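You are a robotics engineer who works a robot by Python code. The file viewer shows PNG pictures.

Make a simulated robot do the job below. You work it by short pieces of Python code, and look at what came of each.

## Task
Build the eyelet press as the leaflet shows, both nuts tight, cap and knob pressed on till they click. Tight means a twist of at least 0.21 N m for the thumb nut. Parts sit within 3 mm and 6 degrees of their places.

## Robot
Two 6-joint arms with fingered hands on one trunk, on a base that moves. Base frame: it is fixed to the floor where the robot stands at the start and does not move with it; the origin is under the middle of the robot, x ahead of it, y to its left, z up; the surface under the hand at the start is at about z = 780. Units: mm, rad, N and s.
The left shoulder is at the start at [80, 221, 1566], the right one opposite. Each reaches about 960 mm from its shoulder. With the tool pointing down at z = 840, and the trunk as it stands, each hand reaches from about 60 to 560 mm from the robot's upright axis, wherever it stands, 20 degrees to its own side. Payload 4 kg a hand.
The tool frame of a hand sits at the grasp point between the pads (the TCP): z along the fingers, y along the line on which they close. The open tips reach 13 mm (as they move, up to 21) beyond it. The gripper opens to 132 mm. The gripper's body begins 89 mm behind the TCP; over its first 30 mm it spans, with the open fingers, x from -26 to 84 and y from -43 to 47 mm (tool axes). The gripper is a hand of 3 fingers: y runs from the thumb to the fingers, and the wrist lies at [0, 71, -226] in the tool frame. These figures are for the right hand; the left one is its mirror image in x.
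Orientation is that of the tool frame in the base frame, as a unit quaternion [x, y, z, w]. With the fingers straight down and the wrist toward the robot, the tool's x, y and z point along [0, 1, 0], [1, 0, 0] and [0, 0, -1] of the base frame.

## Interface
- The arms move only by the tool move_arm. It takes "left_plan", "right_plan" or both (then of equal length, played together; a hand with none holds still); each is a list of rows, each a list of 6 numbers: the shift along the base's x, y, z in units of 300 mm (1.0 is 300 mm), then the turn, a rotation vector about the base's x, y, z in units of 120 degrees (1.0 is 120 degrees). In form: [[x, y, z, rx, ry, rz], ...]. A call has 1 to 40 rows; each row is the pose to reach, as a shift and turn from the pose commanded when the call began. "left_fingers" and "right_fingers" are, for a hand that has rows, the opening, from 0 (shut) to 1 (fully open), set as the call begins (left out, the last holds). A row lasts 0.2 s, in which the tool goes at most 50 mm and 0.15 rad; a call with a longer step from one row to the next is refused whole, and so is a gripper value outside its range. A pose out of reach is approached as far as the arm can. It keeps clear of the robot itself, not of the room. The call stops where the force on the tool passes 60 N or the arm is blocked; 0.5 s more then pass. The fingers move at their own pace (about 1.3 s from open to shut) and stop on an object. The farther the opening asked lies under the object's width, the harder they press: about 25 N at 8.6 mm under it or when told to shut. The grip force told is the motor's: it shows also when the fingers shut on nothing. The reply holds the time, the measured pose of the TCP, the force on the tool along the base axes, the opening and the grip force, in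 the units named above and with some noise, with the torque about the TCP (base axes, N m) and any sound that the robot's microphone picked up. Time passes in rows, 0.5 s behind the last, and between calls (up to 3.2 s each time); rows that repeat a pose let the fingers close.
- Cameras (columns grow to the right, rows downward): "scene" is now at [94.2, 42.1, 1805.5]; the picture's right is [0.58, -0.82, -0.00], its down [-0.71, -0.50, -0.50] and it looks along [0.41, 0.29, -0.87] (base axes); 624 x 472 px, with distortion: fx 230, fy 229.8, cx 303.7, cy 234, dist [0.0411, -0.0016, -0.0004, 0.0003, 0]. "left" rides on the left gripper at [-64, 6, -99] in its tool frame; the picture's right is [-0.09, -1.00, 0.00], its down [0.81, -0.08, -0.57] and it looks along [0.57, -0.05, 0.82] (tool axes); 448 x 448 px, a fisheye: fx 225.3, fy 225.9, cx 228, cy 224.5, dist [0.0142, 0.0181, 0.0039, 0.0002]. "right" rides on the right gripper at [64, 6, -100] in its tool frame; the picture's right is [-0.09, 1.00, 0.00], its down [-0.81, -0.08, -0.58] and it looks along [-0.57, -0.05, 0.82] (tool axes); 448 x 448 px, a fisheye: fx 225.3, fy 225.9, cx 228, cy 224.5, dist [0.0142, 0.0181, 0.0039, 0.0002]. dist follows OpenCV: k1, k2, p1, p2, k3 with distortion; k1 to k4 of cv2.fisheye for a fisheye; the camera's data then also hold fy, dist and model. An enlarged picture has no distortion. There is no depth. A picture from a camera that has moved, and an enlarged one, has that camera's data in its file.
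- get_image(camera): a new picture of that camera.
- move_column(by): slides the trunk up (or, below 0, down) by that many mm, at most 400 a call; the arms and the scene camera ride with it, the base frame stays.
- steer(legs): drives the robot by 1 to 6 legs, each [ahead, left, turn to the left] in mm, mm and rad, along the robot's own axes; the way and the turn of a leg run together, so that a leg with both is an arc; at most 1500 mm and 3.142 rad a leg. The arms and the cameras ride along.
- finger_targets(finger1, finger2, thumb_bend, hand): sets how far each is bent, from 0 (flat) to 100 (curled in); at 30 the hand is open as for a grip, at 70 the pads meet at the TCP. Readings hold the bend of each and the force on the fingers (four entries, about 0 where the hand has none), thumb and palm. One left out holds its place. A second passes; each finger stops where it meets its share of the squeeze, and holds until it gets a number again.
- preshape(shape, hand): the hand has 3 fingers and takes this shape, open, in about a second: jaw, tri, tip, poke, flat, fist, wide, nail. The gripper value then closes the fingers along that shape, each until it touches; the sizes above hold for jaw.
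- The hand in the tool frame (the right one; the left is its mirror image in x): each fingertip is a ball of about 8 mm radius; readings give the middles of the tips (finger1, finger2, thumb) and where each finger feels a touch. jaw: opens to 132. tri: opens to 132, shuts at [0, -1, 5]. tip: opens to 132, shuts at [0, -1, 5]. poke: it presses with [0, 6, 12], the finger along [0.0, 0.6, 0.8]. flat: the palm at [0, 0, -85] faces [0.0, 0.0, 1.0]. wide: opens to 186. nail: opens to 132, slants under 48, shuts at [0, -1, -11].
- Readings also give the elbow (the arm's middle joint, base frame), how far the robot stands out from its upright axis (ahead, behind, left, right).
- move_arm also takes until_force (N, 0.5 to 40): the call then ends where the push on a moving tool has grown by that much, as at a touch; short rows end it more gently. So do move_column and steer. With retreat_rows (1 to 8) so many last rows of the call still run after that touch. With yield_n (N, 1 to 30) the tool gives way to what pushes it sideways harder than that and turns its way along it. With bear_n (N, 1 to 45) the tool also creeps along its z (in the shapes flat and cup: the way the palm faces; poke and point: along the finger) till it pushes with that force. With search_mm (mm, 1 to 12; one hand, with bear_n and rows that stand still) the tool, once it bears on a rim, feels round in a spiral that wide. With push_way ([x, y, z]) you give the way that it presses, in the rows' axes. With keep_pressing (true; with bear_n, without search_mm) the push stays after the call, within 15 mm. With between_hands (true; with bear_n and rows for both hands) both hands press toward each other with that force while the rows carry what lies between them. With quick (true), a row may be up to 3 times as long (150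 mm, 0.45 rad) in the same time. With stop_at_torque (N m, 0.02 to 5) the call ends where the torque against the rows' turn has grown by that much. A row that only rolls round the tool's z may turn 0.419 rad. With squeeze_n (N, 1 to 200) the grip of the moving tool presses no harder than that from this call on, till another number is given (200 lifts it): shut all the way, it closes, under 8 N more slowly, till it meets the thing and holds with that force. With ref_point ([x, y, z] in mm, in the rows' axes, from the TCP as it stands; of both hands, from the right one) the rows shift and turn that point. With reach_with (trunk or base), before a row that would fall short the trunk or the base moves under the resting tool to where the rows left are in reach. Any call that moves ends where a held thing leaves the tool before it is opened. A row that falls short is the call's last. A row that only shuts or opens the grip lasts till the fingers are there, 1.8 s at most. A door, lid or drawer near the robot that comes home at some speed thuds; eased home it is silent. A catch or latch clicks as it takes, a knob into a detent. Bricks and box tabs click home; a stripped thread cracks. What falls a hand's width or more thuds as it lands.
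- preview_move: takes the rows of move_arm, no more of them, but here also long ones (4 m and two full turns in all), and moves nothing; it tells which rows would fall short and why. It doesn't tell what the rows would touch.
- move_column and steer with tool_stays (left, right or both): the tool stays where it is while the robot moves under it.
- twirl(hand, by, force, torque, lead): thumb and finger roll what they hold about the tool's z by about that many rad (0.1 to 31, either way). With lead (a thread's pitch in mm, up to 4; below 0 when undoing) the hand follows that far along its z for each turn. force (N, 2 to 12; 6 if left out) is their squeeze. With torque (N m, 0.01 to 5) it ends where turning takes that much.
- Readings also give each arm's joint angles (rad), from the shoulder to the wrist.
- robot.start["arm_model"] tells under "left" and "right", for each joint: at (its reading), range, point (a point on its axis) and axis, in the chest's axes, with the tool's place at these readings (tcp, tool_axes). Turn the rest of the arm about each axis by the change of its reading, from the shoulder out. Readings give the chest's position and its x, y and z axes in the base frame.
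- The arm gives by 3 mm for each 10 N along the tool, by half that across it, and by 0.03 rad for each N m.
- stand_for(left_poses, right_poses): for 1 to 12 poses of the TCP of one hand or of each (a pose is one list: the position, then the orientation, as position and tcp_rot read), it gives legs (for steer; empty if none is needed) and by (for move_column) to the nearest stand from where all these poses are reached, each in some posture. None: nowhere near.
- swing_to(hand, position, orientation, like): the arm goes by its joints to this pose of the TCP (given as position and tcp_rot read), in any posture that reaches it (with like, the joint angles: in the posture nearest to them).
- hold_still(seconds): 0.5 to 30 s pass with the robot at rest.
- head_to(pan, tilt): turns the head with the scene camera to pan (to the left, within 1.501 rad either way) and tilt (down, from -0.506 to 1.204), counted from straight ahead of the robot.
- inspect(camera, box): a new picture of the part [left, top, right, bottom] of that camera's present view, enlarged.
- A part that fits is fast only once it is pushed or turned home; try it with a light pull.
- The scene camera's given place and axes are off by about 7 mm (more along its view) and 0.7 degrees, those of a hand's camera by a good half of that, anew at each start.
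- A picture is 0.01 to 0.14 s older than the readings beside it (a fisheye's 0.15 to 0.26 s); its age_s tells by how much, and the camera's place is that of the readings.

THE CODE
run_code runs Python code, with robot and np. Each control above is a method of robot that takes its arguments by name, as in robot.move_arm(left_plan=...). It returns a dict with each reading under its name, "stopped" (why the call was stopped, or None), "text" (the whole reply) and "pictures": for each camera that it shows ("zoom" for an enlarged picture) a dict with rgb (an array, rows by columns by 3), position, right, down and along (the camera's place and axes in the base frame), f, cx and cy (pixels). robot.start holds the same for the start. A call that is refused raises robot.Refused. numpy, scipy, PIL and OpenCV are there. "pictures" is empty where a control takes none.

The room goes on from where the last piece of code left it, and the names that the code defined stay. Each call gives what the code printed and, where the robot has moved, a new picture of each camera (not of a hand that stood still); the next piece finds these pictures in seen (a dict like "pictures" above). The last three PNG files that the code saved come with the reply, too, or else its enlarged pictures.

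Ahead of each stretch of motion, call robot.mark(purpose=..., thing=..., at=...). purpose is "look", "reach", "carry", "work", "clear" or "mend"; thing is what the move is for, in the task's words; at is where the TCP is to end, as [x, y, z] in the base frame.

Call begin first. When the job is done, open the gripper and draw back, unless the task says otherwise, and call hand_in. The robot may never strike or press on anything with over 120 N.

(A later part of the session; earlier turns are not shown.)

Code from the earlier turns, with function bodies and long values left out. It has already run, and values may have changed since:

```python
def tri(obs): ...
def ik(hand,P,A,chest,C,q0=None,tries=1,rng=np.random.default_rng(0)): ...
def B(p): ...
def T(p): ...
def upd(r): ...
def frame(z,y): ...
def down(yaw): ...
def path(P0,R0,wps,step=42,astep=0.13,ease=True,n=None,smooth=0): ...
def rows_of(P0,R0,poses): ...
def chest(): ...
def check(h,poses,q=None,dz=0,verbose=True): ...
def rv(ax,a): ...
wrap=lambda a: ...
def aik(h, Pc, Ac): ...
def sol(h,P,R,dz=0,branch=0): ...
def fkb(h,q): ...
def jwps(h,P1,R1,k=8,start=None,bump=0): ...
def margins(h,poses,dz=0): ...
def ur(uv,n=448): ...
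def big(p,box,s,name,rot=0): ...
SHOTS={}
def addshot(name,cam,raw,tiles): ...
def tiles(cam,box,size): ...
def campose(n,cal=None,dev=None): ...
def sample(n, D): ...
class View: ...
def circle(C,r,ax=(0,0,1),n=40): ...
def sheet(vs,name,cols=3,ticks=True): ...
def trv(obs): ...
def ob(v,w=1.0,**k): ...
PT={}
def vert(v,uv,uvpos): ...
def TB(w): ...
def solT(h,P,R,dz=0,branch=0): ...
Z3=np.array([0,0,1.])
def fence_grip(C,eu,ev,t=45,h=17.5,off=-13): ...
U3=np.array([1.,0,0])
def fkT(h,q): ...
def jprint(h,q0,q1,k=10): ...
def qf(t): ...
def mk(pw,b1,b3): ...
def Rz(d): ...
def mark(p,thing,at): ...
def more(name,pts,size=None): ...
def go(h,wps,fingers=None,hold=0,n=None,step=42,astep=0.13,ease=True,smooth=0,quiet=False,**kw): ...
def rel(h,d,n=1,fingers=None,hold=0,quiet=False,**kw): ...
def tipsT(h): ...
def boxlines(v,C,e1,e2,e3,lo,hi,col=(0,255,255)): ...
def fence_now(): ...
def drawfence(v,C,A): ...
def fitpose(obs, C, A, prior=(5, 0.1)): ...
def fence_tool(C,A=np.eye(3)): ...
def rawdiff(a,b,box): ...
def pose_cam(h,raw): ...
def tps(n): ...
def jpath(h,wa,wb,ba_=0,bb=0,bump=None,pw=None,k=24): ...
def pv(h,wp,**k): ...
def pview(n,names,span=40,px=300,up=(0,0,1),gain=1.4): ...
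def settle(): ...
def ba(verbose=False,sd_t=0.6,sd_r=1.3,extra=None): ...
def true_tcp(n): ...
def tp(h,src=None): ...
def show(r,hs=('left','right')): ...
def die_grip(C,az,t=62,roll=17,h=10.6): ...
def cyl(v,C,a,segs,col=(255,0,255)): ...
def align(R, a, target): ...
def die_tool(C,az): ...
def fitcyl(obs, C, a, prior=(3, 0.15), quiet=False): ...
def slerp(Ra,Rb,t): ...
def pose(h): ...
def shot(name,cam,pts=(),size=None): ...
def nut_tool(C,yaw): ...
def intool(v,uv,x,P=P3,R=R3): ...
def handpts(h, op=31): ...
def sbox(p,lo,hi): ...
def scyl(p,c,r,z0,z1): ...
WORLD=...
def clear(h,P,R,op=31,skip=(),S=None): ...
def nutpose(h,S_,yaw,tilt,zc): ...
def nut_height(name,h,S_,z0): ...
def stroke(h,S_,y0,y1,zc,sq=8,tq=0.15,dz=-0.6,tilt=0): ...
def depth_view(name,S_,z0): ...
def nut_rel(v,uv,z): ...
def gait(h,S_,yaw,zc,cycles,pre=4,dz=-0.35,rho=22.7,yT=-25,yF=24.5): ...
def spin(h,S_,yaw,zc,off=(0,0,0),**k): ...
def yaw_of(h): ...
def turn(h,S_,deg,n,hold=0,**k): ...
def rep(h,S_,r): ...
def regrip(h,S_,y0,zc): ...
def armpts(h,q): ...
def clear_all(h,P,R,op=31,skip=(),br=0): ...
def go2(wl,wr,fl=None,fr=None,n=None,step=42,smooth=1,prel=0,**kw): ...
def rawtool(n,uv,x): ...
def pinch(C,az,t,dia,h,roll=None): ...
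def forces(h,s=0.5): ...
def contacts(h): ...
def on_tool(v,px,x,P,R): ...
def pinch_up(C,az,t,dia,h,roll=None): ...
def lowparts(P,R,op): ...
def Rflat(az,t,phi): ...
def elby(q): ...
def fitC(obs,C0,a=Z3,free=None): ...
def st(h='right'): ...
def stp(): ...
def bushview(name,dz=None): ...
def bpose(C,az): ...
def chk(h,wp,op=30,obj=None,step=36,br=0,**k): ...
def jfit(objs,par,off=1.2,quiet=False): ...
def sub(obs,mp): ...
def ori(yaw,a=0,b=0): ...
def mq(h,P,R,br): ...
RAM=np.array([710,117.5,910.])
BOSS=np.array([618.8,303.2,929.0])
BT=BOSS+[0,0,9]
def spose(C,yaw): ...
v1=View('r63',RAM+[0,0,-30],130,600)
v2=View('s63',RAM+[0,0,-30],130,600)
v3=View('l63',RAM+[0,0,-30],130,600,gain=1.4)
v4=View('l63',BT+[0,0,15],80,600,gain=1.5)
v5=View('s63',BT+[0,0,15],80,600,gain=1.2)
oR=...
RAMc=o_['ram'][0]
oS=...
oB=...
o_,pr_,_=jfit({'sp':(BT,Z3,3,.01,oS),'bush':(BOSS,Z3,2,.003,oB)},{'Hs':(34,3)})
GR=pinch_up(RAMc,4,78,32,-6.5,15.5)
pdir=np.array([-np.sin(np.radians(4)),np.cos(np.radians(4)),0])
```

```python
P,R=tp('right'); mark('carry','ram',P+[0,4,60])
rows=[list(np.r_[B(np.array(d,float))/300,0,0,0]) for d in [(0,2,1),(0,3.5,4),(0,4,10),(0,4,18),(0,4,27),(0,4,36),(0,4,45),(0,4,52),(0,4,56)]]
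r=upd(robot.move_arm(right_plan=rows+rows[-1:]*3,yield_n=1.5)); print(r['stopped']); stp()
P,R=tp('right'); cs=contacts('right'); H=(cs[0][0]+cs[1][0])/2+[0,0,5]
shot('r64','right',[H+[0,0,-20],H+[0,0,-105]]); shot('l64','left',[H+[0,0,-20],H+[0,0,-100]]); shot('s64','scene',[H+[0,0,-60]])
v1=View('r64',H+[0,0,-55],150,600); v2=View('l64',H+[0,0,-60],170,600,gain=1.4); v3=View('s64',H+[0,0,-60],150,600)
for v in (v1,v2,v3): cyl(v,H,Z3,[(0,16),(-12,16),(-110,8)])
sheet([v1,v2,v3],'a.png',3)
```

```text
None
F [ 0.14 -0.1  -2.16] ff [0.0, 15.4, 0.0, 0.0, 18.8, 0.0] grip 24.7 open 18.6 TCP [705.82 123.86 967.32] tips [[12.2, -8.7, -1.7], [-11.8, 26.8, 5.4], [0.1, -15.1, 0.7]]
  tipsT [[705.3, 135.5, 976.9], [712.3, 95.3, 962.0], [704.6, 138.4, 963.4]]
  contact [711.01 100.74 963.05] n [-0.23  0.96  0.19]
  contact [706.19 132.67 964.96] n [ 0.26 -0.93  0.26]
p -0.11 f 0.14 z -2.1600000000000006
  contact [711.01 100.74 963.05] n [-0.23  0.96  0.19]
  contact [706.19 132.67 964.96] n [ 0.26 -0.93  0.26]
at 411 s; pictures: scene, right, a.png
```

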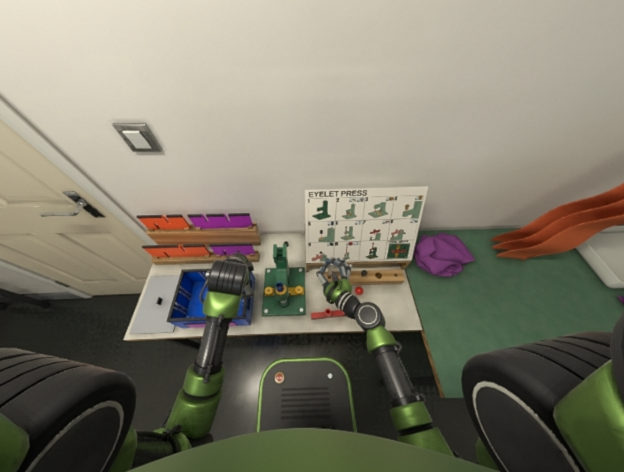

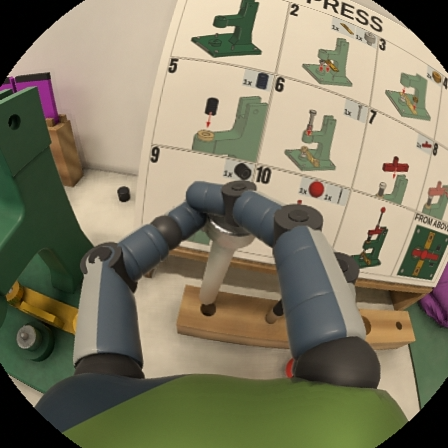

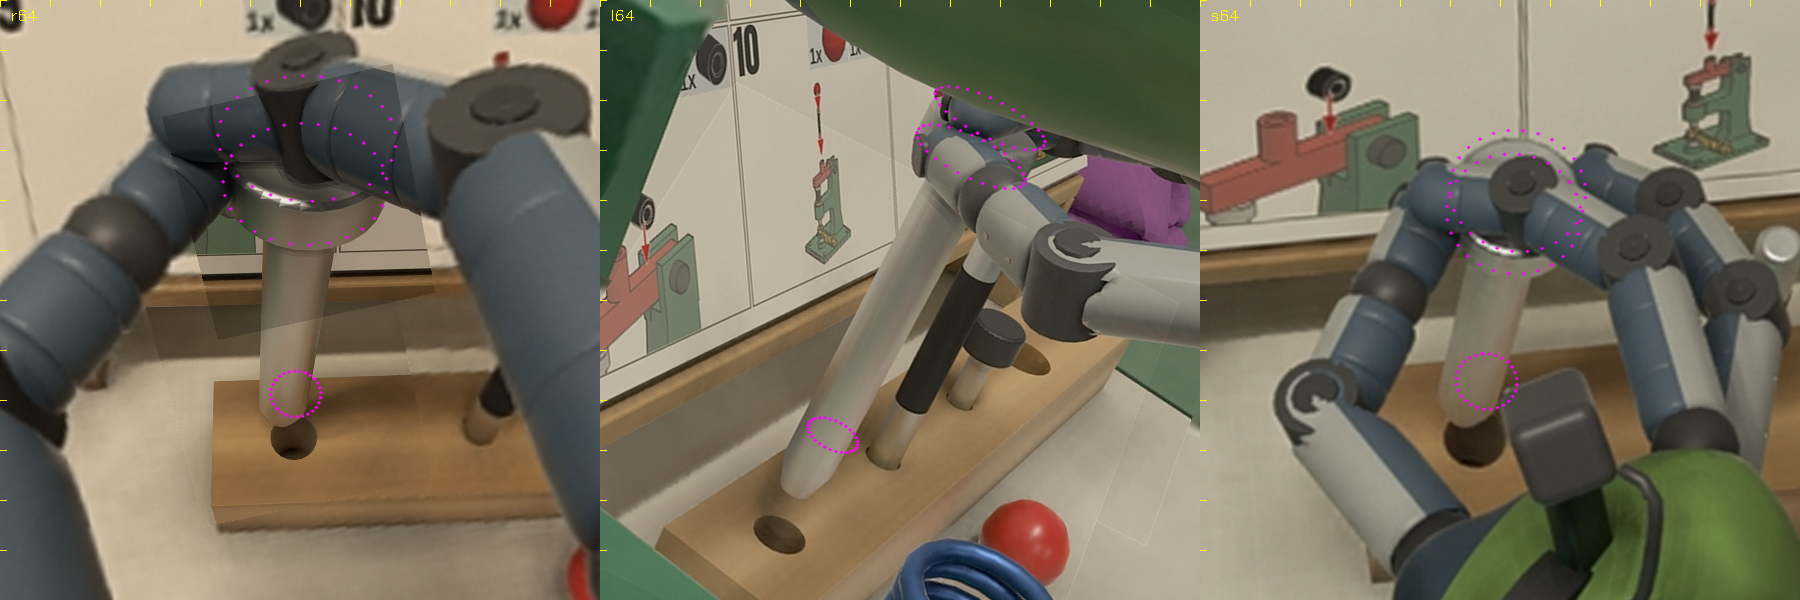

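```python
oR=[('c',v1,(-12.3,16),p,.3) for p in [(305,251),(250,235),(360,235)]]+[('c',v1,(-1,16),(290,207),.5)]+[('s',v1,8,p,.3) for p in [(263,255),(333,258),(260,390),(310,395)]]+[('c',v1,('-L','Rt'),(283,427),.5)]
oR+=[('s',v2,8,p,.4) for p in [(325,200),(185,455),(238,468),(365,235)]]+[('c',v2,('-L','Rt'),p,.5) for p in [(203,498),(186,487)]]
oR+=[('s',v3,8,p,.4) for p in [(260,290),(326,290),(240,385),(302,400)]]+[('c',v3,('-L','Rt'),(270,428),.5),('c',v3,(-1,16),(315,139),.5)]
o_,pr_,_=jfit({'ram':(H,Z3,3,.1,oR)},{'L':(128,10),'Rt':(5.5,1)})
c,a=o_['ram']; LR=pr_['L']; P,R=tp('right'); RMt=(R.T@(c-a*LR-P),R.T@a); R0=R; print(RMt)
def rpose(tip,az):
    R=align(Rz(az-4)@R0,RMt[1],Z3); return np.array(tip,float)-R@RMt[0],R
SPT=np.array([620.2,304.5,974.5])
ER=rpose(SPT+[0,0,9],35)
wr=[rpose([706,124,880],6),rpose([690,160,940],14),rpose([655,230,985],26),rpose(SPT+[2,-14,15],34),ER]
OR=np.array([np.r_[RMt[0]+RMt[1]*z,9] for z in (8,30,60,90)])
WORLD.pop('ram'); WORLD['spring']=lambda p:scyl(p,(619,303.2),13,929,975)
chk('right',wr,op=20,obj=OR)
```

```text
ram [707.28 116.71 969.22] axis [-1.28 -1.61 57.26]
{'L': 129.85, 'Rt': 5.38} {'r64': array([0., 0., 0.]), 'l64': array([-0.27, -0.14, -0.12]), 's64': array([-0.6 ,  0.58, -0.3 ])} res [ 0.1  0.4 -0.2 -0.8 -1.1  0.2  0.6 -0.1 -0.4 -3.7  0.  -0.4 -0.9  0.3 -0.3  0.5 -0.7  0.   2.2  0.1 -0.1]
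(array([-120.56,  -29.1 ,   31.63]), array([ 0.93,  0.28, -0.24]))
[705. 127. 986.] 0.56 (62.6, 'rod') (29.2, 'leaflet') (-246, array([-0.17, -0.52,  0.  ,  2.01,  1.1 , -0.68,  0.27]))
[ 702.  137. 1017.] 0.45 (95.0, 'rod') (44.3, 'leaflet') (-248, array([-0.18, -0.53,  0.  ,  2.11,  0.99, -0.76,  0.39]))
[ 694.  153. 1045.] 0.37 (94.6, 'fork') (68.7, 'leaflet') (-252, array([-0.2 , -0.53,  0.  ,  2.2 ,  0.95, -0.84,  0.45]))
[ 684.  172. 1071.] 0.29 (94.8, 'fork') (90.1, 'leaflet') (-256, array([-0.23, -0.53,  0.  ,  2.27,  0.93, -0.92,  0.5 ]))
[ 671.  198. 1088.] 0.24 (90.8, 'fork') (84.9, 'column') (-265, array([-0.29, -0.53,  0.  ,  2.32,  0.9 , -0.96,  0.54]))
[ 657.  224. 1105.] 0.2 (96.5, 'fork') (67.4, 'fork') (-273, array([-0.36, -0.52,  0.  ,  2.36,  0.88, -1.  ,  0.58]))
[ 642.  252. 1114.] 0.18 (104.4, 'fork') (44.9, 'spring') (-283, array([-0.44, -0.5 ,  0.  ,  2.38,  0.86, -1.02,  0.62]))
[ 626.  281. 1116.] 0.18 (106.0, 'fork') (18.1, 'spring') (-292, array([-0.54, -0.49,  0.  ,  2.38,  0.83, -1.  ,  0.65]))
[ 617.  301. 1115.] 0.2 (109.3, 'fork') (11.5, 'spring') (-296, array([-0.6 , -0.47,  0.  ,  2.37,  0.81, -0.99,  0.67]))
[ 615.  310. 1111.] 0.22 (107.0, 'fork') (7.5, 'spring') (-296, array([-0.63, -0.46,  0.  ,  2.35,  0.8 , -0.97,  0.68]))
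10 every row is in reach
at 411 s; pictures: scene
```

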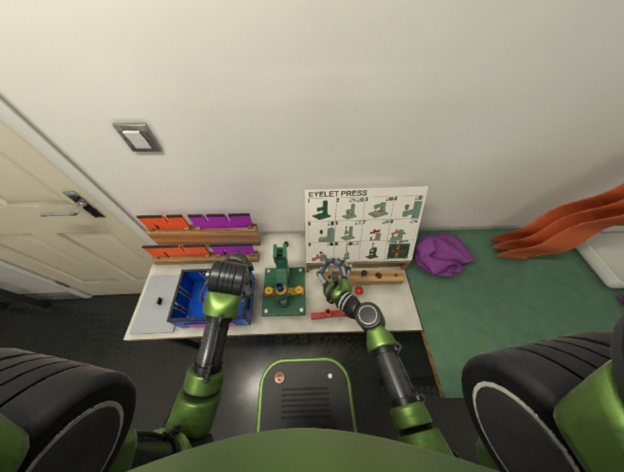

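```python
mark('carry','ram',ER[0])
r=go('right',wr,step=24,smooth=1,hold=2); settle(); st()
P,R=tp('right'); tip=P+R@RMt[0]; a=R@RMt[1]
shot('r65','right',[tip+[0,0,-8],tip+a*100]); shot('l65','left',[tip+[0,0,0],BT+[0,0,10]])
v1=View('r65',tip+[0,0,0],110,800,gain=1.2); v2=View('l65',tip+[0,0,-5],110,800,gain=1.4)
for v in (v1,v2): cyl(v,tip,a,[(0,5.4),(12,8),(40,8),(117.6,16)]); cyl(v,SPT,Z3,[(-1,12)],(0,255,255))
sheet([v1,v2],'a.png',2)
```

```text
t 413.9 stopped None
right T [ 615.34  310.74 1111.44] (read [ 615.5   311.15 1110.4 ] ) y [ 0.6  -0.74  0.29] z [ 0.8   0.55 -0.24] F [ 0.17  0.47 -2.4 ] M [0.02 0.05 0.03] open 18.7 grip 24.9 ff [0.0, 15.4, 0.0, 0.0, 19.0, 0.0] touch [None, [-10.6, 21.8, 4.6], [0.3, -9.1, 1.7]] q [-0.65 -0.46  0.    2.36  0.78 -0.96  0.7 ]
F [ 0.08  0.51 -2.27] ff [0.1, 15.4, 0.0, 0.1, 19.0, 0.0] grip 24.7 open 18.7 TCP [ 615.22  310.83 1111.54] tips [[12.2, -8.7, -1.7], [-11.8, 26.8, 5.4], [0.1, -15.1, 0.7]]
  tipsT [[608.9, 320.9, 1120.8], [635.5, 289.5, 1107.0], [606.7, 322.5, 1107.1]]
  contact [ 631.02  292.98 1106.96] n [-0.79  0.62 -0.  ]
  contact [ 610.41  320.38 1108.44] n [ 0.83 -0.47  0.29]
at 414 s; pictures: scene, right, a.png
```

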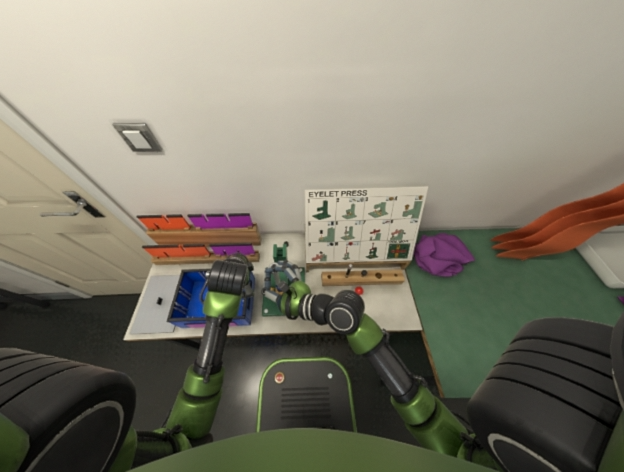

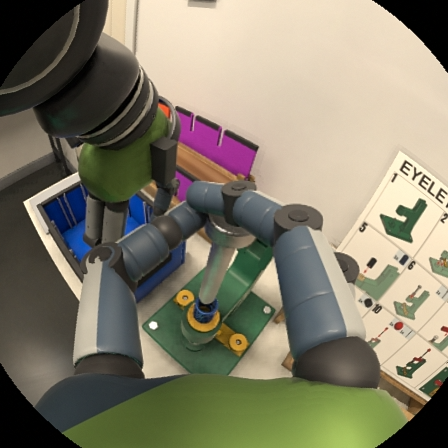

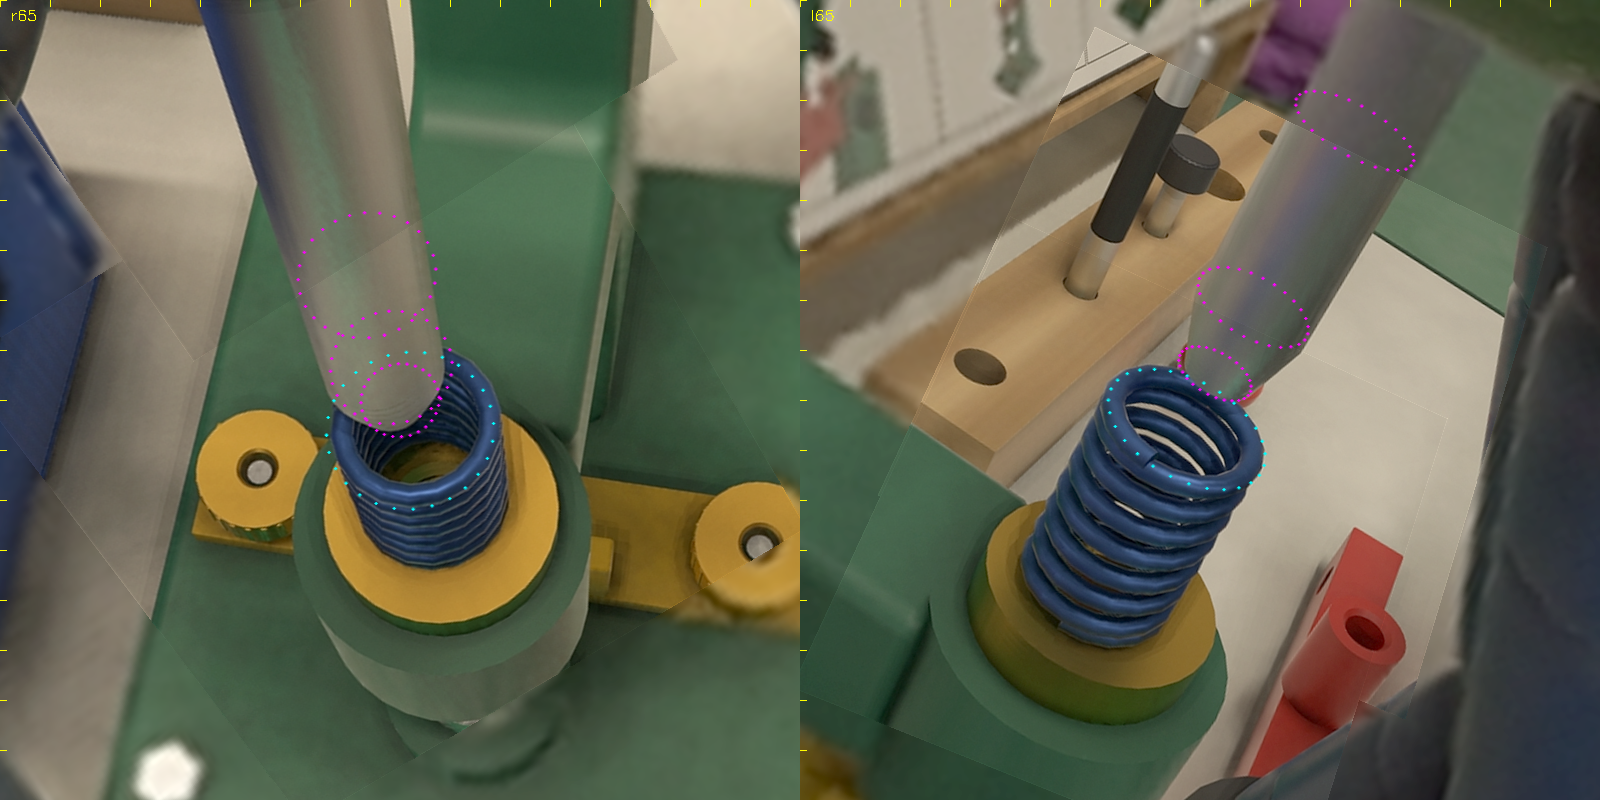

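```python
oR=[('s',v1,8,p,.3) for p in [(205,15),(262,200),(328,390),(443,360),(415,170),(388,20)]]+[('c',v1,(0,'Rt'),(398,433),.5)]
oR+=[('s',v2,8,p,.3) for p in [(482,125),(435,215),(392,300),(505,348),(560,255),(610,175)]]+[('c',v2,(0,'Rt'),p,.4) for p in [(430,397),(388,362),(452,390)]]
oS=[('c',v1,(35.5,12),p,.3) for p in [(333,425),(500,420),(470,362),(360,487)]]+[('c',v1,(1.5,12),p,.3) for p in [(430,569),(508,510),(362,520)]]
oS+=[('c',v2,(35.5,12),p,.3) for p in [(355,366),(463,452),(425,393),(307,390)]]+[('c',v2,(1.5,12),p,.3) for p in [(320,646),(255,622),(222,565)]]+[('s',v2,12,p,.3) for p in [(265,468),(415,550)]]
oB=[('c',v1,(9,19),p,.3) for p in [(324,510),(440,622),(558,510),(360,592),(525,590),(515,420)]]+[('c',v2,(9,19),p,.3) for p in [(186,560),(235,645),(350,689),(415,625),(215,508)]]
o_,pr_,_=jfit({'ram':(tip,a,3,.1,oR),'sp':(BT,Z3,3,.01,oS),'bush':(BOSS,Z3,2,.003,oB)},{'Rt':(5.4,.7)})
print('tip - spring top',o_['ram'][0]-o_['sp'][0]-[0,0,36.5],'tip - bush top',o_['ram'][0]-o_['bush'][0]-[0,0,9])
```

```text
ram [620.09 305.96 985.32] axis [ 0.75 -0.07 57.3 ]
sp [620.97 303.57 938.23] axis [ 0.11  0.13 57.3 ]
bush [619.84 302.24 929.86] axis [-0.02 -0.01 57.3 ]
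{'Rt': 4.91} {'r65': array([0., 0., 0.]), 'l65': array([-0.49,  0.84,  0.07])} res [-1.   0.4 -0.5 -0.7  0.2 -0.7  0.7  0.2  0.3 -0.1 -0.1 -0.1  0.9 -0.2 -0.2 -0.5 -0.1  0.   0.6  0.9 -0.5  0.6  0.4  0.  -0.4  0.2  0.4  0.3 -0.1 -0.2  0.8  2.4  0.3 -0.3 -0.5 -0.2  0.9  0.7 -0.1
 -0.9  1.4 -0.5  0. ]
tip - spring top [-0.88  2.38 10.59] tip - bush top [ 0.25  3.72 46.45]
at 414 s; pictures: none, as the robot has not moved
```

```python
c,a=o_['ram']; P,R=tp('right'); Rn=align(R,R.T@a,Z3); ct=R.T@(c-P)
def at(d): return (c+np.array(d,float)-Rn@ct,Rn)
mark('carry','ram',at([-.25,-3.7,-128])[0])
r=go('right',[at([.5,-2.6,-3]),at([.5,-3.0,-9]),at([.3,-3.3,-24]),at([-.2,-3.7,-42])],n=12,hold=1,until_force=4)
settle(); shot('l66','left',[BT+[0,0,30],BT+[0,0,5]]); shot('r66','right',[BT+[0,0,15]])
v1=View('r66',BT+[0,0,20],90,700,gain=1.2); v2=View('l66',BT+[0,0,20],90,700,gain=1.4)
for v in (v1,v2): cyl(v,BT,Z3,[(0,19),(1.5,12),(35.5,12)],(0,255,255))
sheet([v1,v2],'a.png',2)
```

```text
t 417.2 stopped None
right T [ 613.31  306.78 1069.22] (read [ 613.64  306.5  1069.7 ] ) y [ 0.6  -0.74  0.3 ] z [ 0.8   0.55 -0.23] F [ 0.49  0.78 -2.9 ] M [0.04 0.05 0.04] open 18.7 grip 25.3 ff [0.0, 15.5, 0.0, 0.0, 19.2, 0.0] touch [None, [-10.1, 22.6, 4.3], [0.5, -9.0, 1.7]] q [-0.65 -0.5   0.    2.24  0.87 -0.86  0.54]
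at 418 s; pictures: scene, right, a.png
```

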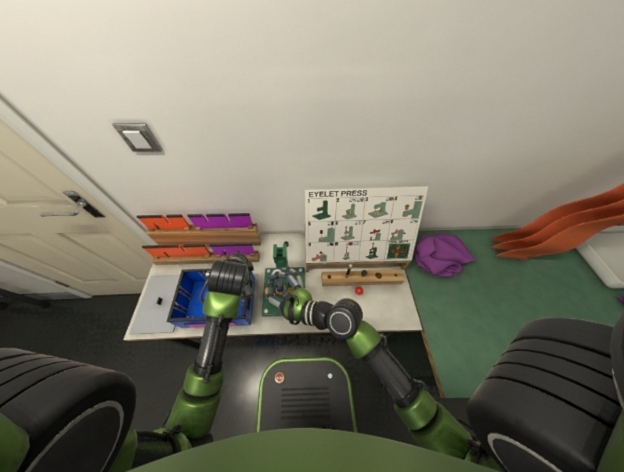

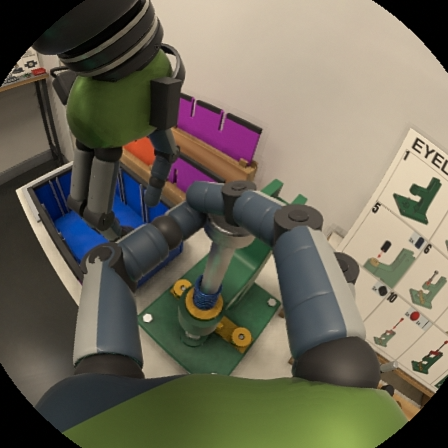

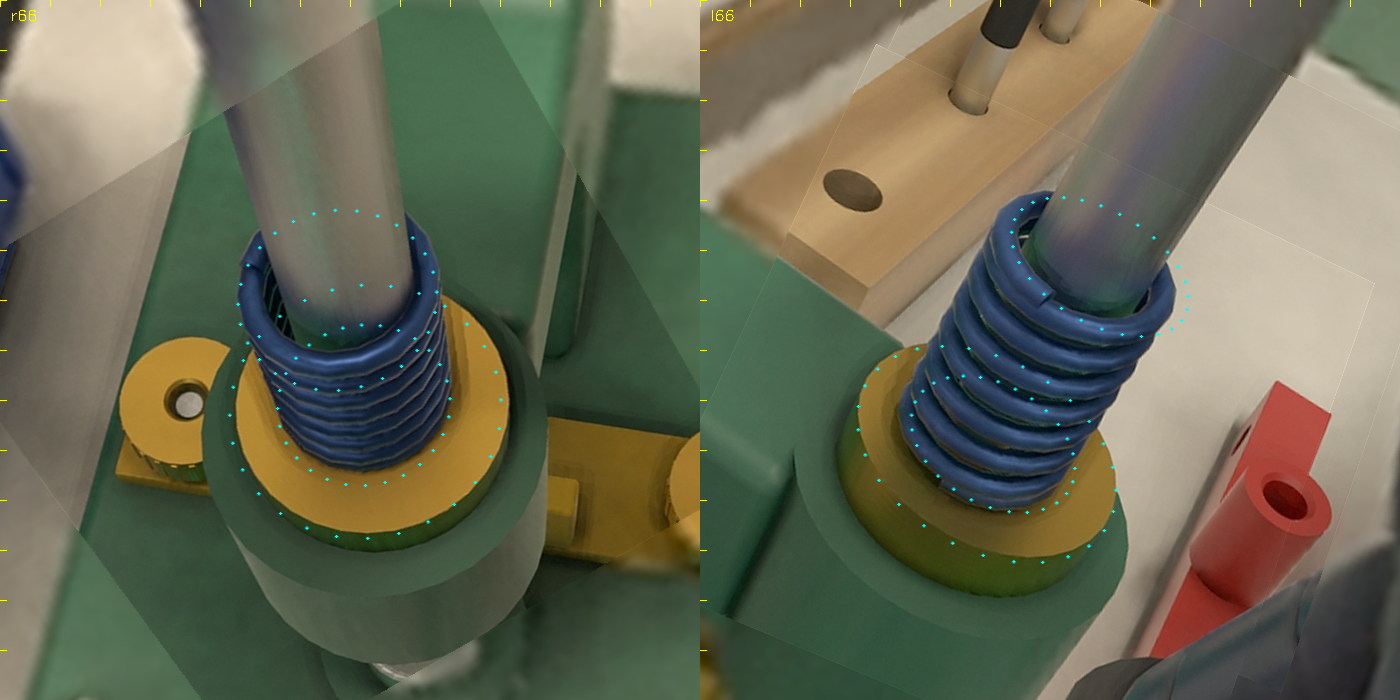

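```python
r=rel('right',[0,0,-80],n=16,until_force=4,yield_n=1.5); 
if r['stopped'] is None or 'changed' not in r['stopped']:
    r=rel('right',[0,0,-12],n=8,until_force=2.5,yield_n=1.5)
forces('right')
```

```text
t 421.4 stopped None
right T [614.26 307.28 989.47] (read [613.89 307.8  990.2 ] ) y [ 0.6  -0.74  0.3 ] z [ 0.8   0.55 -0.23] F [-0.36 -0.4  -3.1 ] M [ 0.03  0.03 -0.03] open 18.7 grip 24.5 ff [0.0, 15.5, 0.1, 0.0, 19.1, 0.1] touch [None, [-9.8, 22.2, 4.2], [0.0, -8.8, 1.5]] q [-0.65 -0.48  0.    2.    1.05 -0.73  0.28]
t 422.8 stopped stopped in row 5 (right hand): the force on the tool changed by as much as was asked; the commanded pose now lies on the row's line, as far along as the tool got
right T [612.32 307.28 986.71] (read [612.15 307.67 986.  ] ) y [ 0.6  -0.74  0.3 ] z [ 0.8   0.55 -0.23] F [ 0.09 -0.35 -0.7 ] M [-0.01 -0.02  0.01] open 18.7 grip 24.5 ff [0.0, 15.6, 0.0, 0.0, 19.4, 0.1] touch [None, [-10.7, 21.6, 4.6], [-0.4, -9.2, 2.2]] q [-0.65 -0.48  0.    2.    1.06 -0.72  0.27]
F [ 0.18  0.04 -1.23] [0.1, 15.6, 0.0, 0.0, 19.3, 0.1] 18.7 25.3 [612.15 307.29 986.8 ]
at 423 s; pictures: scene, right
```

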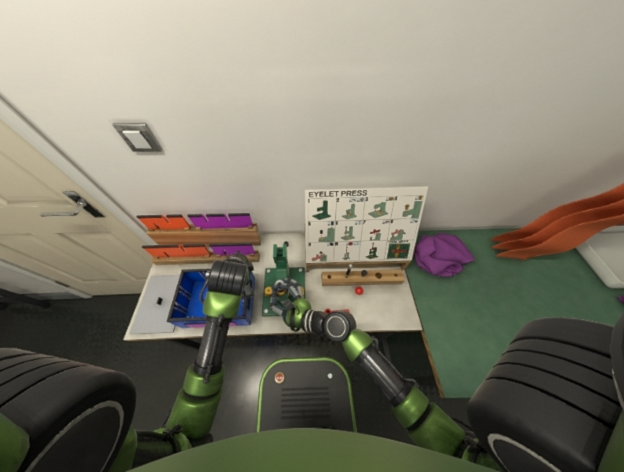

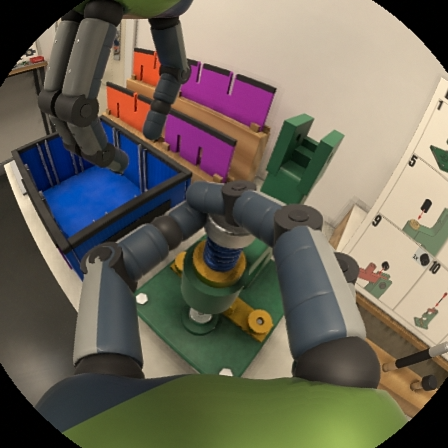

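```python
FK=np.array([724,302.7,1000.])
shot('l67','left',[BT+[0,0,35],[575,90,795],[572,150,810],FK+[0,20,0]]); shot('r67','right',[FK,BT+[0,0,25]]); shot('s67','scene',[FK,[575,110,800]])
v1=View('l67',BT+[0,0,30],100,600,gain=1.4); v2=View('r67',FK+[5,0,-5],110,600,gain=1.5); v3=View('s67',FK+[5,0,-5],110,600,gain=1.5)
v4=View('l67',[573,115,800],170,600,gain=1.3); v5=View('s67',[573,115,800],190,600); v6=View('l67',FK+[5,20,-5],110,600,gain=1.8)
sheet([v1,v2,v3,v4,v5,v6],'a.png',3)
print({k:np.round(v,1).tolist() for k,v in PT.items() if any(s in k.lower() for s in ('lev','fork','fk','sock','lv'))}); print(list(PT))
```

```text
{'levBT': [581.8, 52.1, 803.7], 'sock': [566.6, 136.3, 833.7]}
['bBR', 'bFL', 'bFR', 'boss', 'bush', 'cap', 'die', 'fL', 'fR', 'hLi', 'hR', 'kLb', 'kLf', 'kRb', 'kRf', 'kRfb', 'knob', 'lball', 'levBT', 'lknob', 'nut1', 'nut2', 'pin', 'ram', 'rod', 'seat', 'sock', 'spring', 'studL', 'studR', 'pip', 'bBL', 'nutR']
at 423 s; pictures: a.png
```

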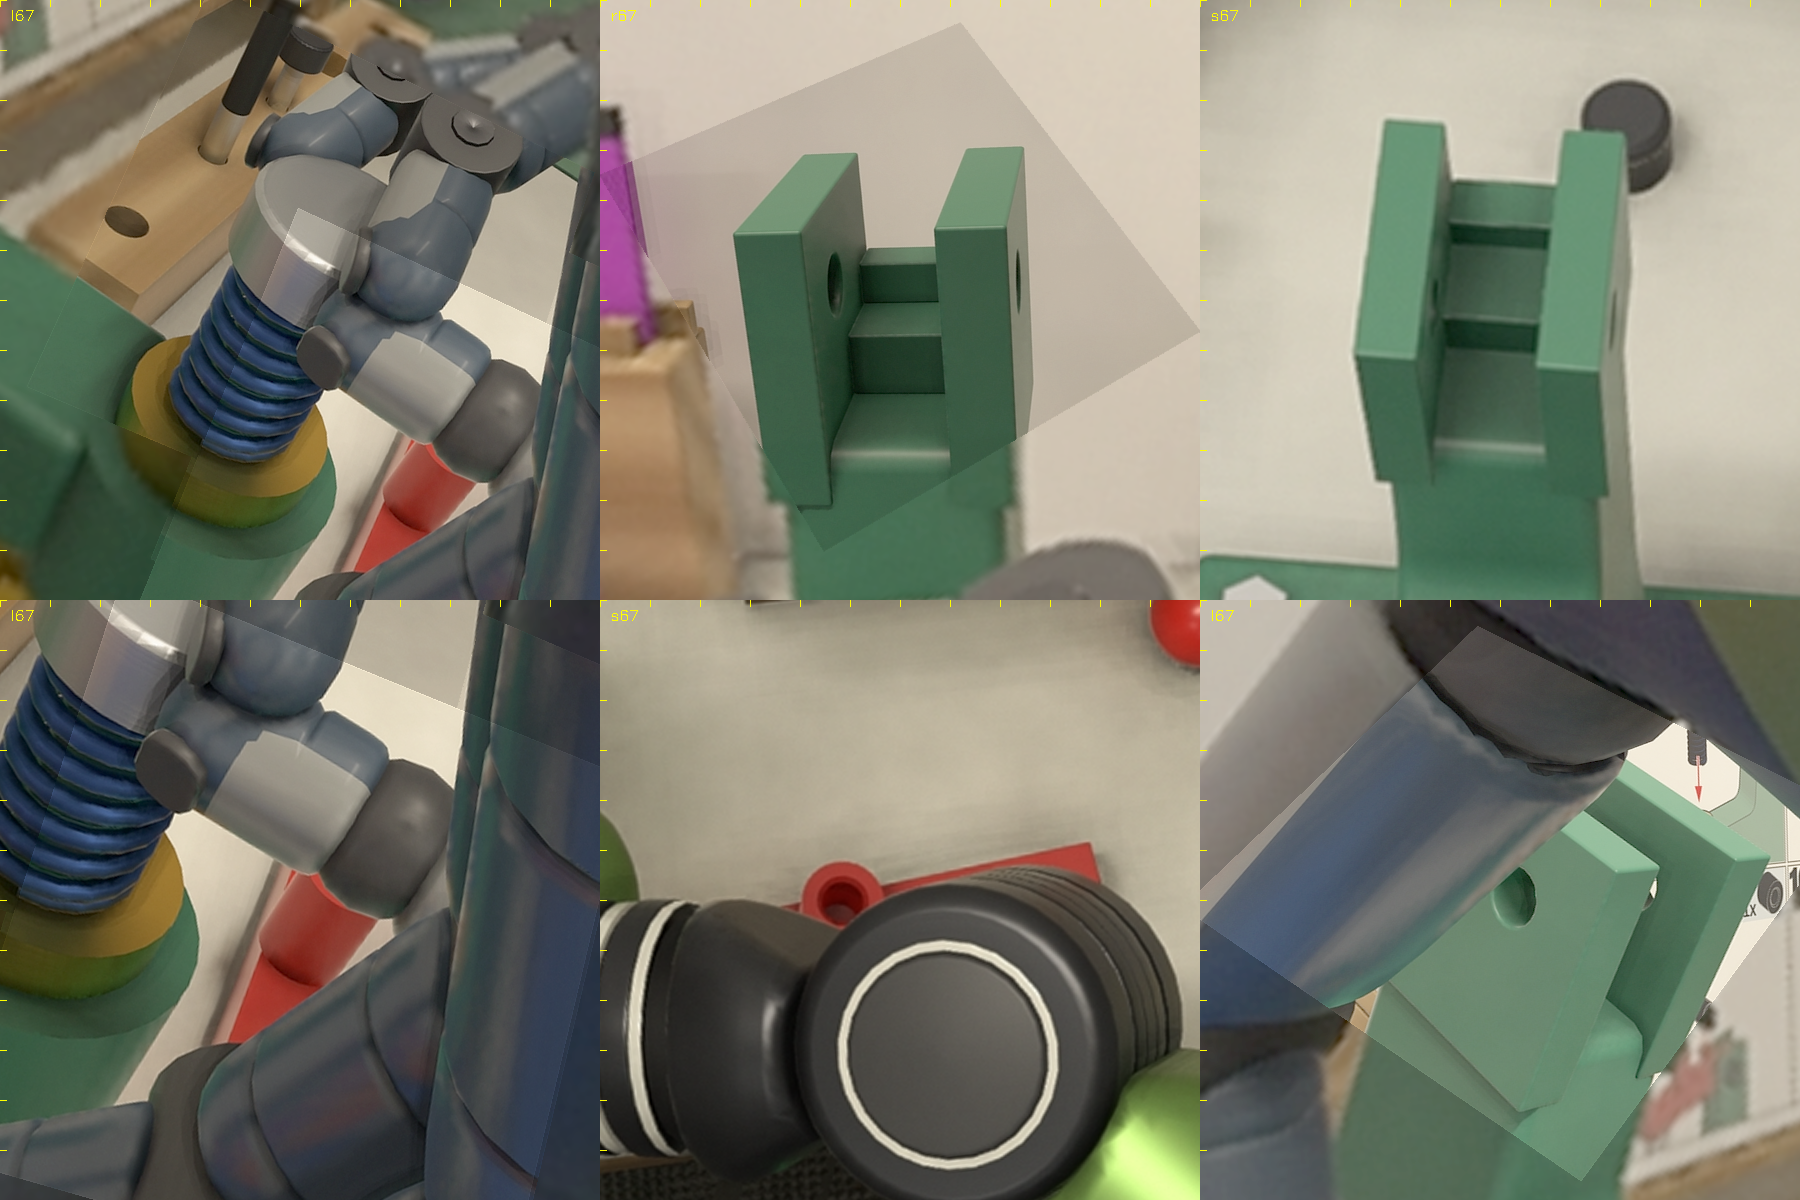

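```python
def tri2(*vp):
    A=np.zeros((3,3)); b=np.zeros(3); rs=[]
    for v,p in vp:
        o,d=v.ray(p); d=d/np.linalg.norm(d); M=np.eye(3)-np.outer(d,d); A+=M; b+=M@o; rs.append((o,M))
    X=np.linalg.solve(A,b); return X,round(float(max(np.linalg.norm(M@(X-o)) for o,M in rs)),1)
for nm,pa,pb in [('Ltop front inner',(203,233),(215,358)),('Ltop front outer',(134,235),(154,354)),('Ltop back inner',(258,153),(244,124)),('Rtop front inner',(335,229),(338,365)),('Rtop front outer',(405,226),(400,369)),('Rtop back outer',(424,147),(424,132)),('step front',(250,337),(245,318)),('step base',(254,393),(243,350)),('stop base',(262,302),(250,243)),('stop top',(263,265),(251,224)),('hole L inner',(235,285),(235,300)),('hole R outer',(418,281),(414,322))]:
    print(nm,tri2((v2,pa),(v3,pb)))
print('hole L outer',v6.on((313,297),324.7,1), 'top',v6.on((318,267),324.7,1),'bot',v6.on((312,328),324.7,1))
LV=np.array([573,115,800.])
names=[n for n in SHOTS if any(True for t in SHOTS[n]['tiles'])]
vs=[View(n,LV,190,600,up=U3) for n in ('s63','l66','s54','r38','s31','s18')]
sheet(vs,'a.png',3)
```

```text
Ltop front inner (array([ 704.64,  313.44, 1016.32]), 0.7)
Ltop front outer (array([ 704.59,  324.58, 1016.29]), 0.4)
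Ltop back inner (array([ 752.86,  313.64, 1016.59]), 0.6)
Rtop front inner (array([ 704.65,  291.91, 1016.51]), 0.3)
Rtop front outer (array([ 704.52,  280.96, 1016.77]), 0.2)
Rtop back outer (array([ 753.5 ,  280.96, 1016.46]), 0.5)
step front (array([728.35, 312.85, 987.83]), 0.3)
step base (array([727.81, 313.47, 976.39]), 0.7)
stop base (array([743.9 , 313.49, 988.55]), 0.4)
stop top (array([743.47, 312.63, 996.52]), 0.5)
hole L inner (array([725.68, 313.83, 999.32]), 0.1)
hole R outer (array([ 722.86,  280.67, 1000.62]), 0.2)
hole L outer [724.4  324.7  998.54] top [ 725.71  324.7  1004.  ] bot [722.12 324.7  993.4 ]
at 423 s; pictures: a.png
```

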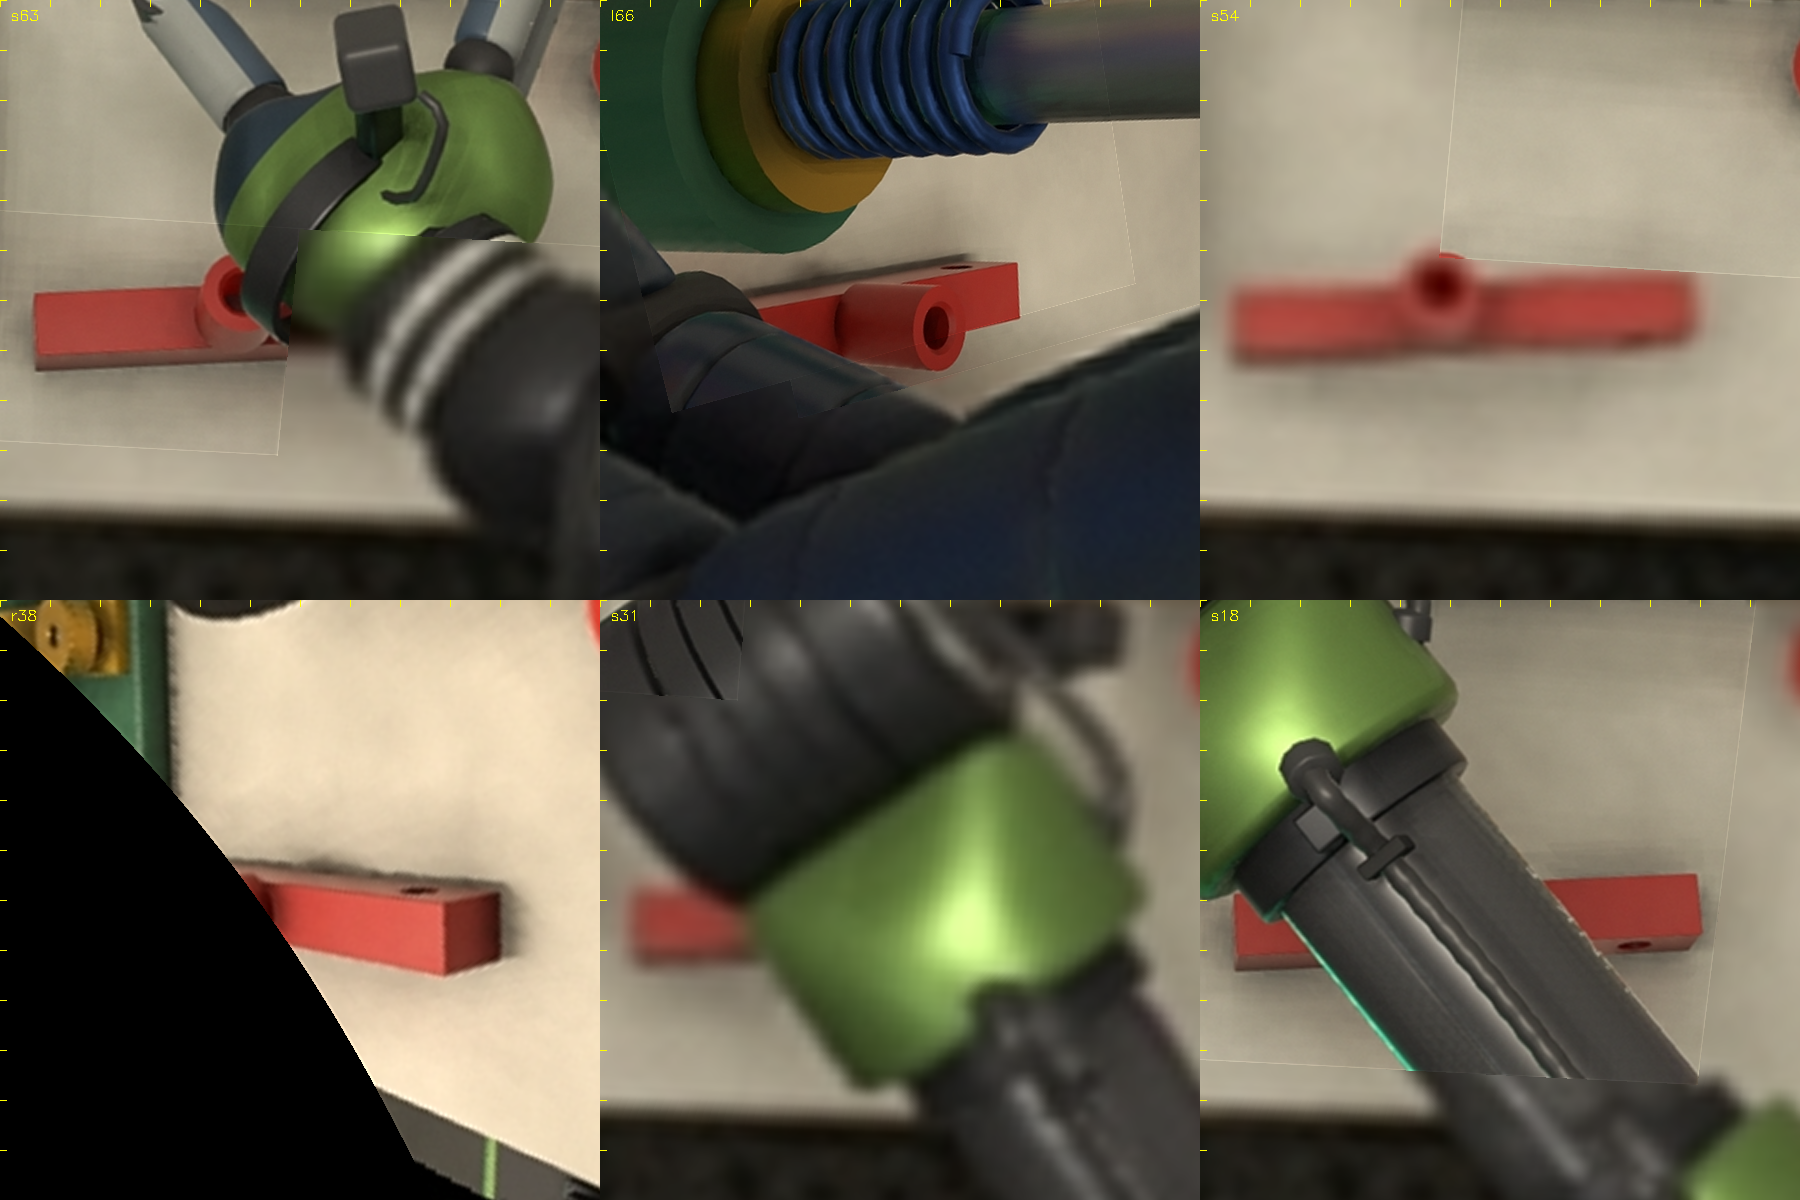

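```python
zt=803.3
for nm,v,p in [('L back',vs[0],(35,294)),('L front',vs[0],(36,355)),('R back',vs[5],(496,275)),('R front',vs[5],(500,333)),('l66 R back',vs[1],(417,263)),('l66 R front',vs[1],(419,318)),('r38 R back',vs[3],(443,303)),('r38 R front',vs[3],(445,374))]: print(nm,v.on(p,zt))
print('hole',tri2((vs[1],(356,267)),(vs[3],(420,290))),'near',vs[5].on((434,345),792.2))
print('sock',tri2((vs[1],(336,328)),(v5,(243,298))),tri2((vs[1],(417,263)),(vs[5],(496,275)),(vs[3],(443,303))))
print('bottom',vs[3].on((499,292),781),vs[3].on((500,360),781))
```

```text
L back [571.36 198.58 803.3 ]
L front [551.82 197.84 803.3 ]
R back [582.17  52.28 803.3 ]
R front [563.17  51.31 803.3 ]
l66 R back [583.06  54.43 803.3 ]
l66 R front [563.83  53.05 803.3 ]
r38 R back [582.99  52.25 803.3 ]
r38 R front [563.99  50.73 803.3 ]
hole (array([581.72,  72.44, 790.4 ]), 0.2) near [561.32  70.69 792.2 ]
sock (array([567.29, 136.04, 831.17]), 0.6) (array([582.73,  52.56, 802.37]), 0.6)
bottom [583.05  51.65 781.  ] [563.88  50.22 781.  ]
at 423 s; pictures: none, as the robot has not moved
```

```python
PIN=np.array([709.8,-18,857.]); HOLE=np.array([724.5,302.7,999.5])
WORLD['spring']=lambda p:scyl(p,(619,303.2),16.5,929,988)
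def Rins(psi,sgn=1):  # tool z along sgn*v; tool y at psi degrees from straight up toward +u
    a=np.radians(psi); return frame([0,sgn,0],[np.sin(a),0,np.cos(a)])
for yaw in (-150,-135,-120,-105,-60,-45,45,60,90,120,135,150):
    R=down(yaw); P=PIN+[0,0,-1]
    print(yaw,[(round(float(m),2),None if q is None else q.round(1).tolist()) for m,q in (mq('right',P,R,b) for b in (0,1))],clear('right',P,R,30,skip=('pin',)))
for psi in range(-180,180,30):
    R=Rins(psi); o=[]
    for vv in (205,270):
        m,q=mq('right',[724.5,vv,999.5],R,0); o.append((round(float(m),2),None if q is None else (round(elby(q)),q.round(1).tolist())))
    print('ins',psi,o,clear_all('right',np.array([724.5,262,999.5]),R,12,skip=('fork',)))
LT=np.array([573.2,51.9,781.]); LD=np.array([-0.079,0.997,0]); GLv=(LT+LD*84.5+[0,0,16.8],down(184.5))
print(mq('left',*GLv,0),mq('left',[659,302.7,1004.5],down(270),0),mq('left',[659,302.7,1045],down(270),0),mq('left',[640,302.7,1045],down(255),0))
```

```text
-150 [(0.65, [0.2, -0.1, 0.0, 1.8, 0.5, -1.1, 2.3]), (0.2, [0.2, -0.1, 0.0, 1.8, -2.7, 1.1, -0.8])] (-4.5, 'leaflet')
-135 [(0.72, [0.2, -0.1, 0.0, 1.7, 0.6, -1.3, 2.1]), (0.32, [0.2, -0.1, 0.0, 1.7, -2.5, 1.3, -1.1])] (1.0, 'leaflet')
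-120 [(0.55, [0.2, -0.0, 0.0, 1.7, 0.7, -1.5, 1.8]), (0.39, [0.2, -0.0, 0.0, 1.7, -2.5, 1.5, -1.3])] (8.3, 'leaflet')
-105 [(0.38, [0.3, 0.0, 0.0, 1.6, 0.7, -1.6, 1.6]), (0.38, [0.3, 0.0, 0.0, 1.6, -2.4, 1.6, -1.5])] (-0.2, 'rod')
-60 [(-0.05, [0.2, 0.2, 0.0, 1.5, 0.6, -2.1, 1.0]), (-0.05, [0.2, 0.2, 0.0, 1.5, -2.6, 2.1, -2.1])] (-1.3, 'leaflet')
-45 [(-0.15, [0.2, 0.2, 0.0, 1.4, 0.5, -2.2, 0.8]), (-0.15, [0.2, 0.2, 0.0, 1.4, -2.7, 2.2, -2.4])] (-6.3, 'leaflet')
45 [(-0.1, [-0.0, 0.2, 0.0, 1.4, -0.5, -2.1, -0.9]), (-0.1, [-0.0, 0.2, 0.0, 1.4, 2.6, 2.1, 2.2])] (-6.3, 'leaflet')
60 [(0.02, [-0.1, 0.1, 0.0, 1.5, -0.6, -2.0, -1.1]), (0.02, [-0.1, 0.1, 0.0, 1.5, 2.5, 2.0, 2.0])] (-1.3, 'leaflet')
90 [(0.31, [-0.1, 0.0, 0.0, 1.6, -0.7, -1.7, -1.5]), (0.31, [-0.1, 0.0, 0.0, 1.6, 2.4, 1.7, 1.6])] (2.5, 'rod')
120 [(0.64, [-0.1, -0.1, 0.0, 1.7, -0.6, -1.4, -2.0]), (0.36, [-0.1, -0.1, 0.0, 1.7, 2.5, 1.4, 1.2])] (4.0, 'rod')
135 [(0.79, [-0.1, -0.1, 0.0, 1.7, -0.5, -1.2, -2.2]), (0.26, [-0.1, -0.1, 0.0, 1.7, 2.6, 1.2, 0.9])] (1.0, 'leaflet')
150 [(0.49, [-0.0, -0.1, 0.0, 1.8, -0.4, -1.1, -2.5]), (0.11, [-0.0, -0.1, 0.0, 1.8, 2.8, 1.1, 0.6])] (-4.5, 'leaflet')
ins -180 [(0.11, (-232, [0.1, 0.2, 0.0, 0.9, 2.2, -1.9, 1.3])), (0.22, (-212, [-0.1, 0.2, 0.0, 0.9, 2.2, -1.8, 1.2]))] (-32.5, 'rod')
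ins -150 [(0.48, (-228, [0.1, 0.1, 0.0, 1.1, 2.2, -1.5, 1.7])), (0.56, (-215, [-0.1, 0.1, 0.0, 1.1, 2.3, -1.4, 1.6]))] (-23.4, 'rod')
ins -120 [(0.74, (-225, [0.1, -0.0, 0.0, 1.3, 2.1, -1.2, 2.3])), (0.7, (-218, [-0.1, -0.0, 0.0, 1.3, 2.2, -1.0, 2.2]))] (12.1, 'rod')
ins -90 [(0.05, (-224, [0.1, -0.1, 0.0, 1.5, 1.7, -1.0, 3.0])), (0.08, (-220, [-0.1, -0.1, 0.0, 1.5, 1.7, -0.8, 2.9]))] (18.9, 'column')
ins -60 [(0.42, (-224, [0.1, -0.1, 0.0, 1.6, 1.2, -1.0, -2.6])), (0.5, (-220, [-0.1, -0.1, 0.0, 1.6, 1.2, -0.9, -2.5]))] (23.0, 'column')
ins -30 [(0.69, (-225, [0.1, -0.0, 0.0, 1.6, 1.0, -1.3, -2.0])), (0.82, (-218, [-0.1, -0.0, 0.0, 1.6, 0.9, -1.2, -1.9]))] (18.6, 'column')
ins 0 [(0.36, (-228, [0.1, 0.1, 0.0, 1.5, 0.9, -1.6, -1.6])), (0.48, (-216, [-0.1, 0.1, 0.0, 1.5, 0.9, -1.5, -1.5]))] (17.1, 'column')
ins 30 [(0.07, (-230, [0.1, 0.2, 0.0, 1.4, 0.9, -1.9, -1.2])), (0.18, (-213, [-0.1, 0.2, 0.0, 1.4, 1.0, -1.8, -1.1]))] (18.6, 'column')
ins 60 [(-0.16, (-232, [0.1, 0.3, 0.0, 1.2, 1.1, -2.2, -0.8])), (-0.03, (-212, [-0.1, 0.3, 0.0, 1.2, 1.1, -2.0, -0.7]))] (10.4, 'leaflet')
ins 90 [(-0.29, (-233, [0.1, 0.3, 0.0, 1.0, 1.3, -2.3, -0.4])), (-0.16, (-210, [-0.1, 0.3, 0.0, 1.0, 1.4, -2.2, -0.3]))] (-15.6, 'leaflet')
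ins 120 [(-0.31, (-234, [0.1, 0.4, 0.0, 0.8, 1.7, -2.3, 0.2])), (-0.19, (-209, [-0.1, 0.4, 0.0, 0.8, 1.7, -2.2, 0.2]))] (-25.1, 'leaflet')
ins 150 [(-0.18, (-234, [0.1, 0.3, 0.0, 0.8, 2.0, -2.2, 0.7])), (-0.07, (-210, [-0.1, 0.3, 0.0, 0.8, 2.0, -2.1, 0.7]))] (-15.6, 'leaflet')
(np.float64(0.7850966038887923), array([-1.05, -0.02,  0.  ,  1.5 , -0.67, -1.22, -1.87])) (np.float64(-0.29227376274228645), array([-0.57,  0.14,  0.  ,  1.92, -0.82, -2.3 , -1.5 ])) (np.float64(-0.36757114760270504), array([-0.57,  0.19,  0.  ,  1.99, -0.9 , -2.37, -1.62])) (np.float64(-0.24628095978931563), array([-0.61,  0.11,  0.  ,  2.09, -0.89, -2.25, -1.8 ]))
at 423 s; pictures: none, as the robot has not moved
```

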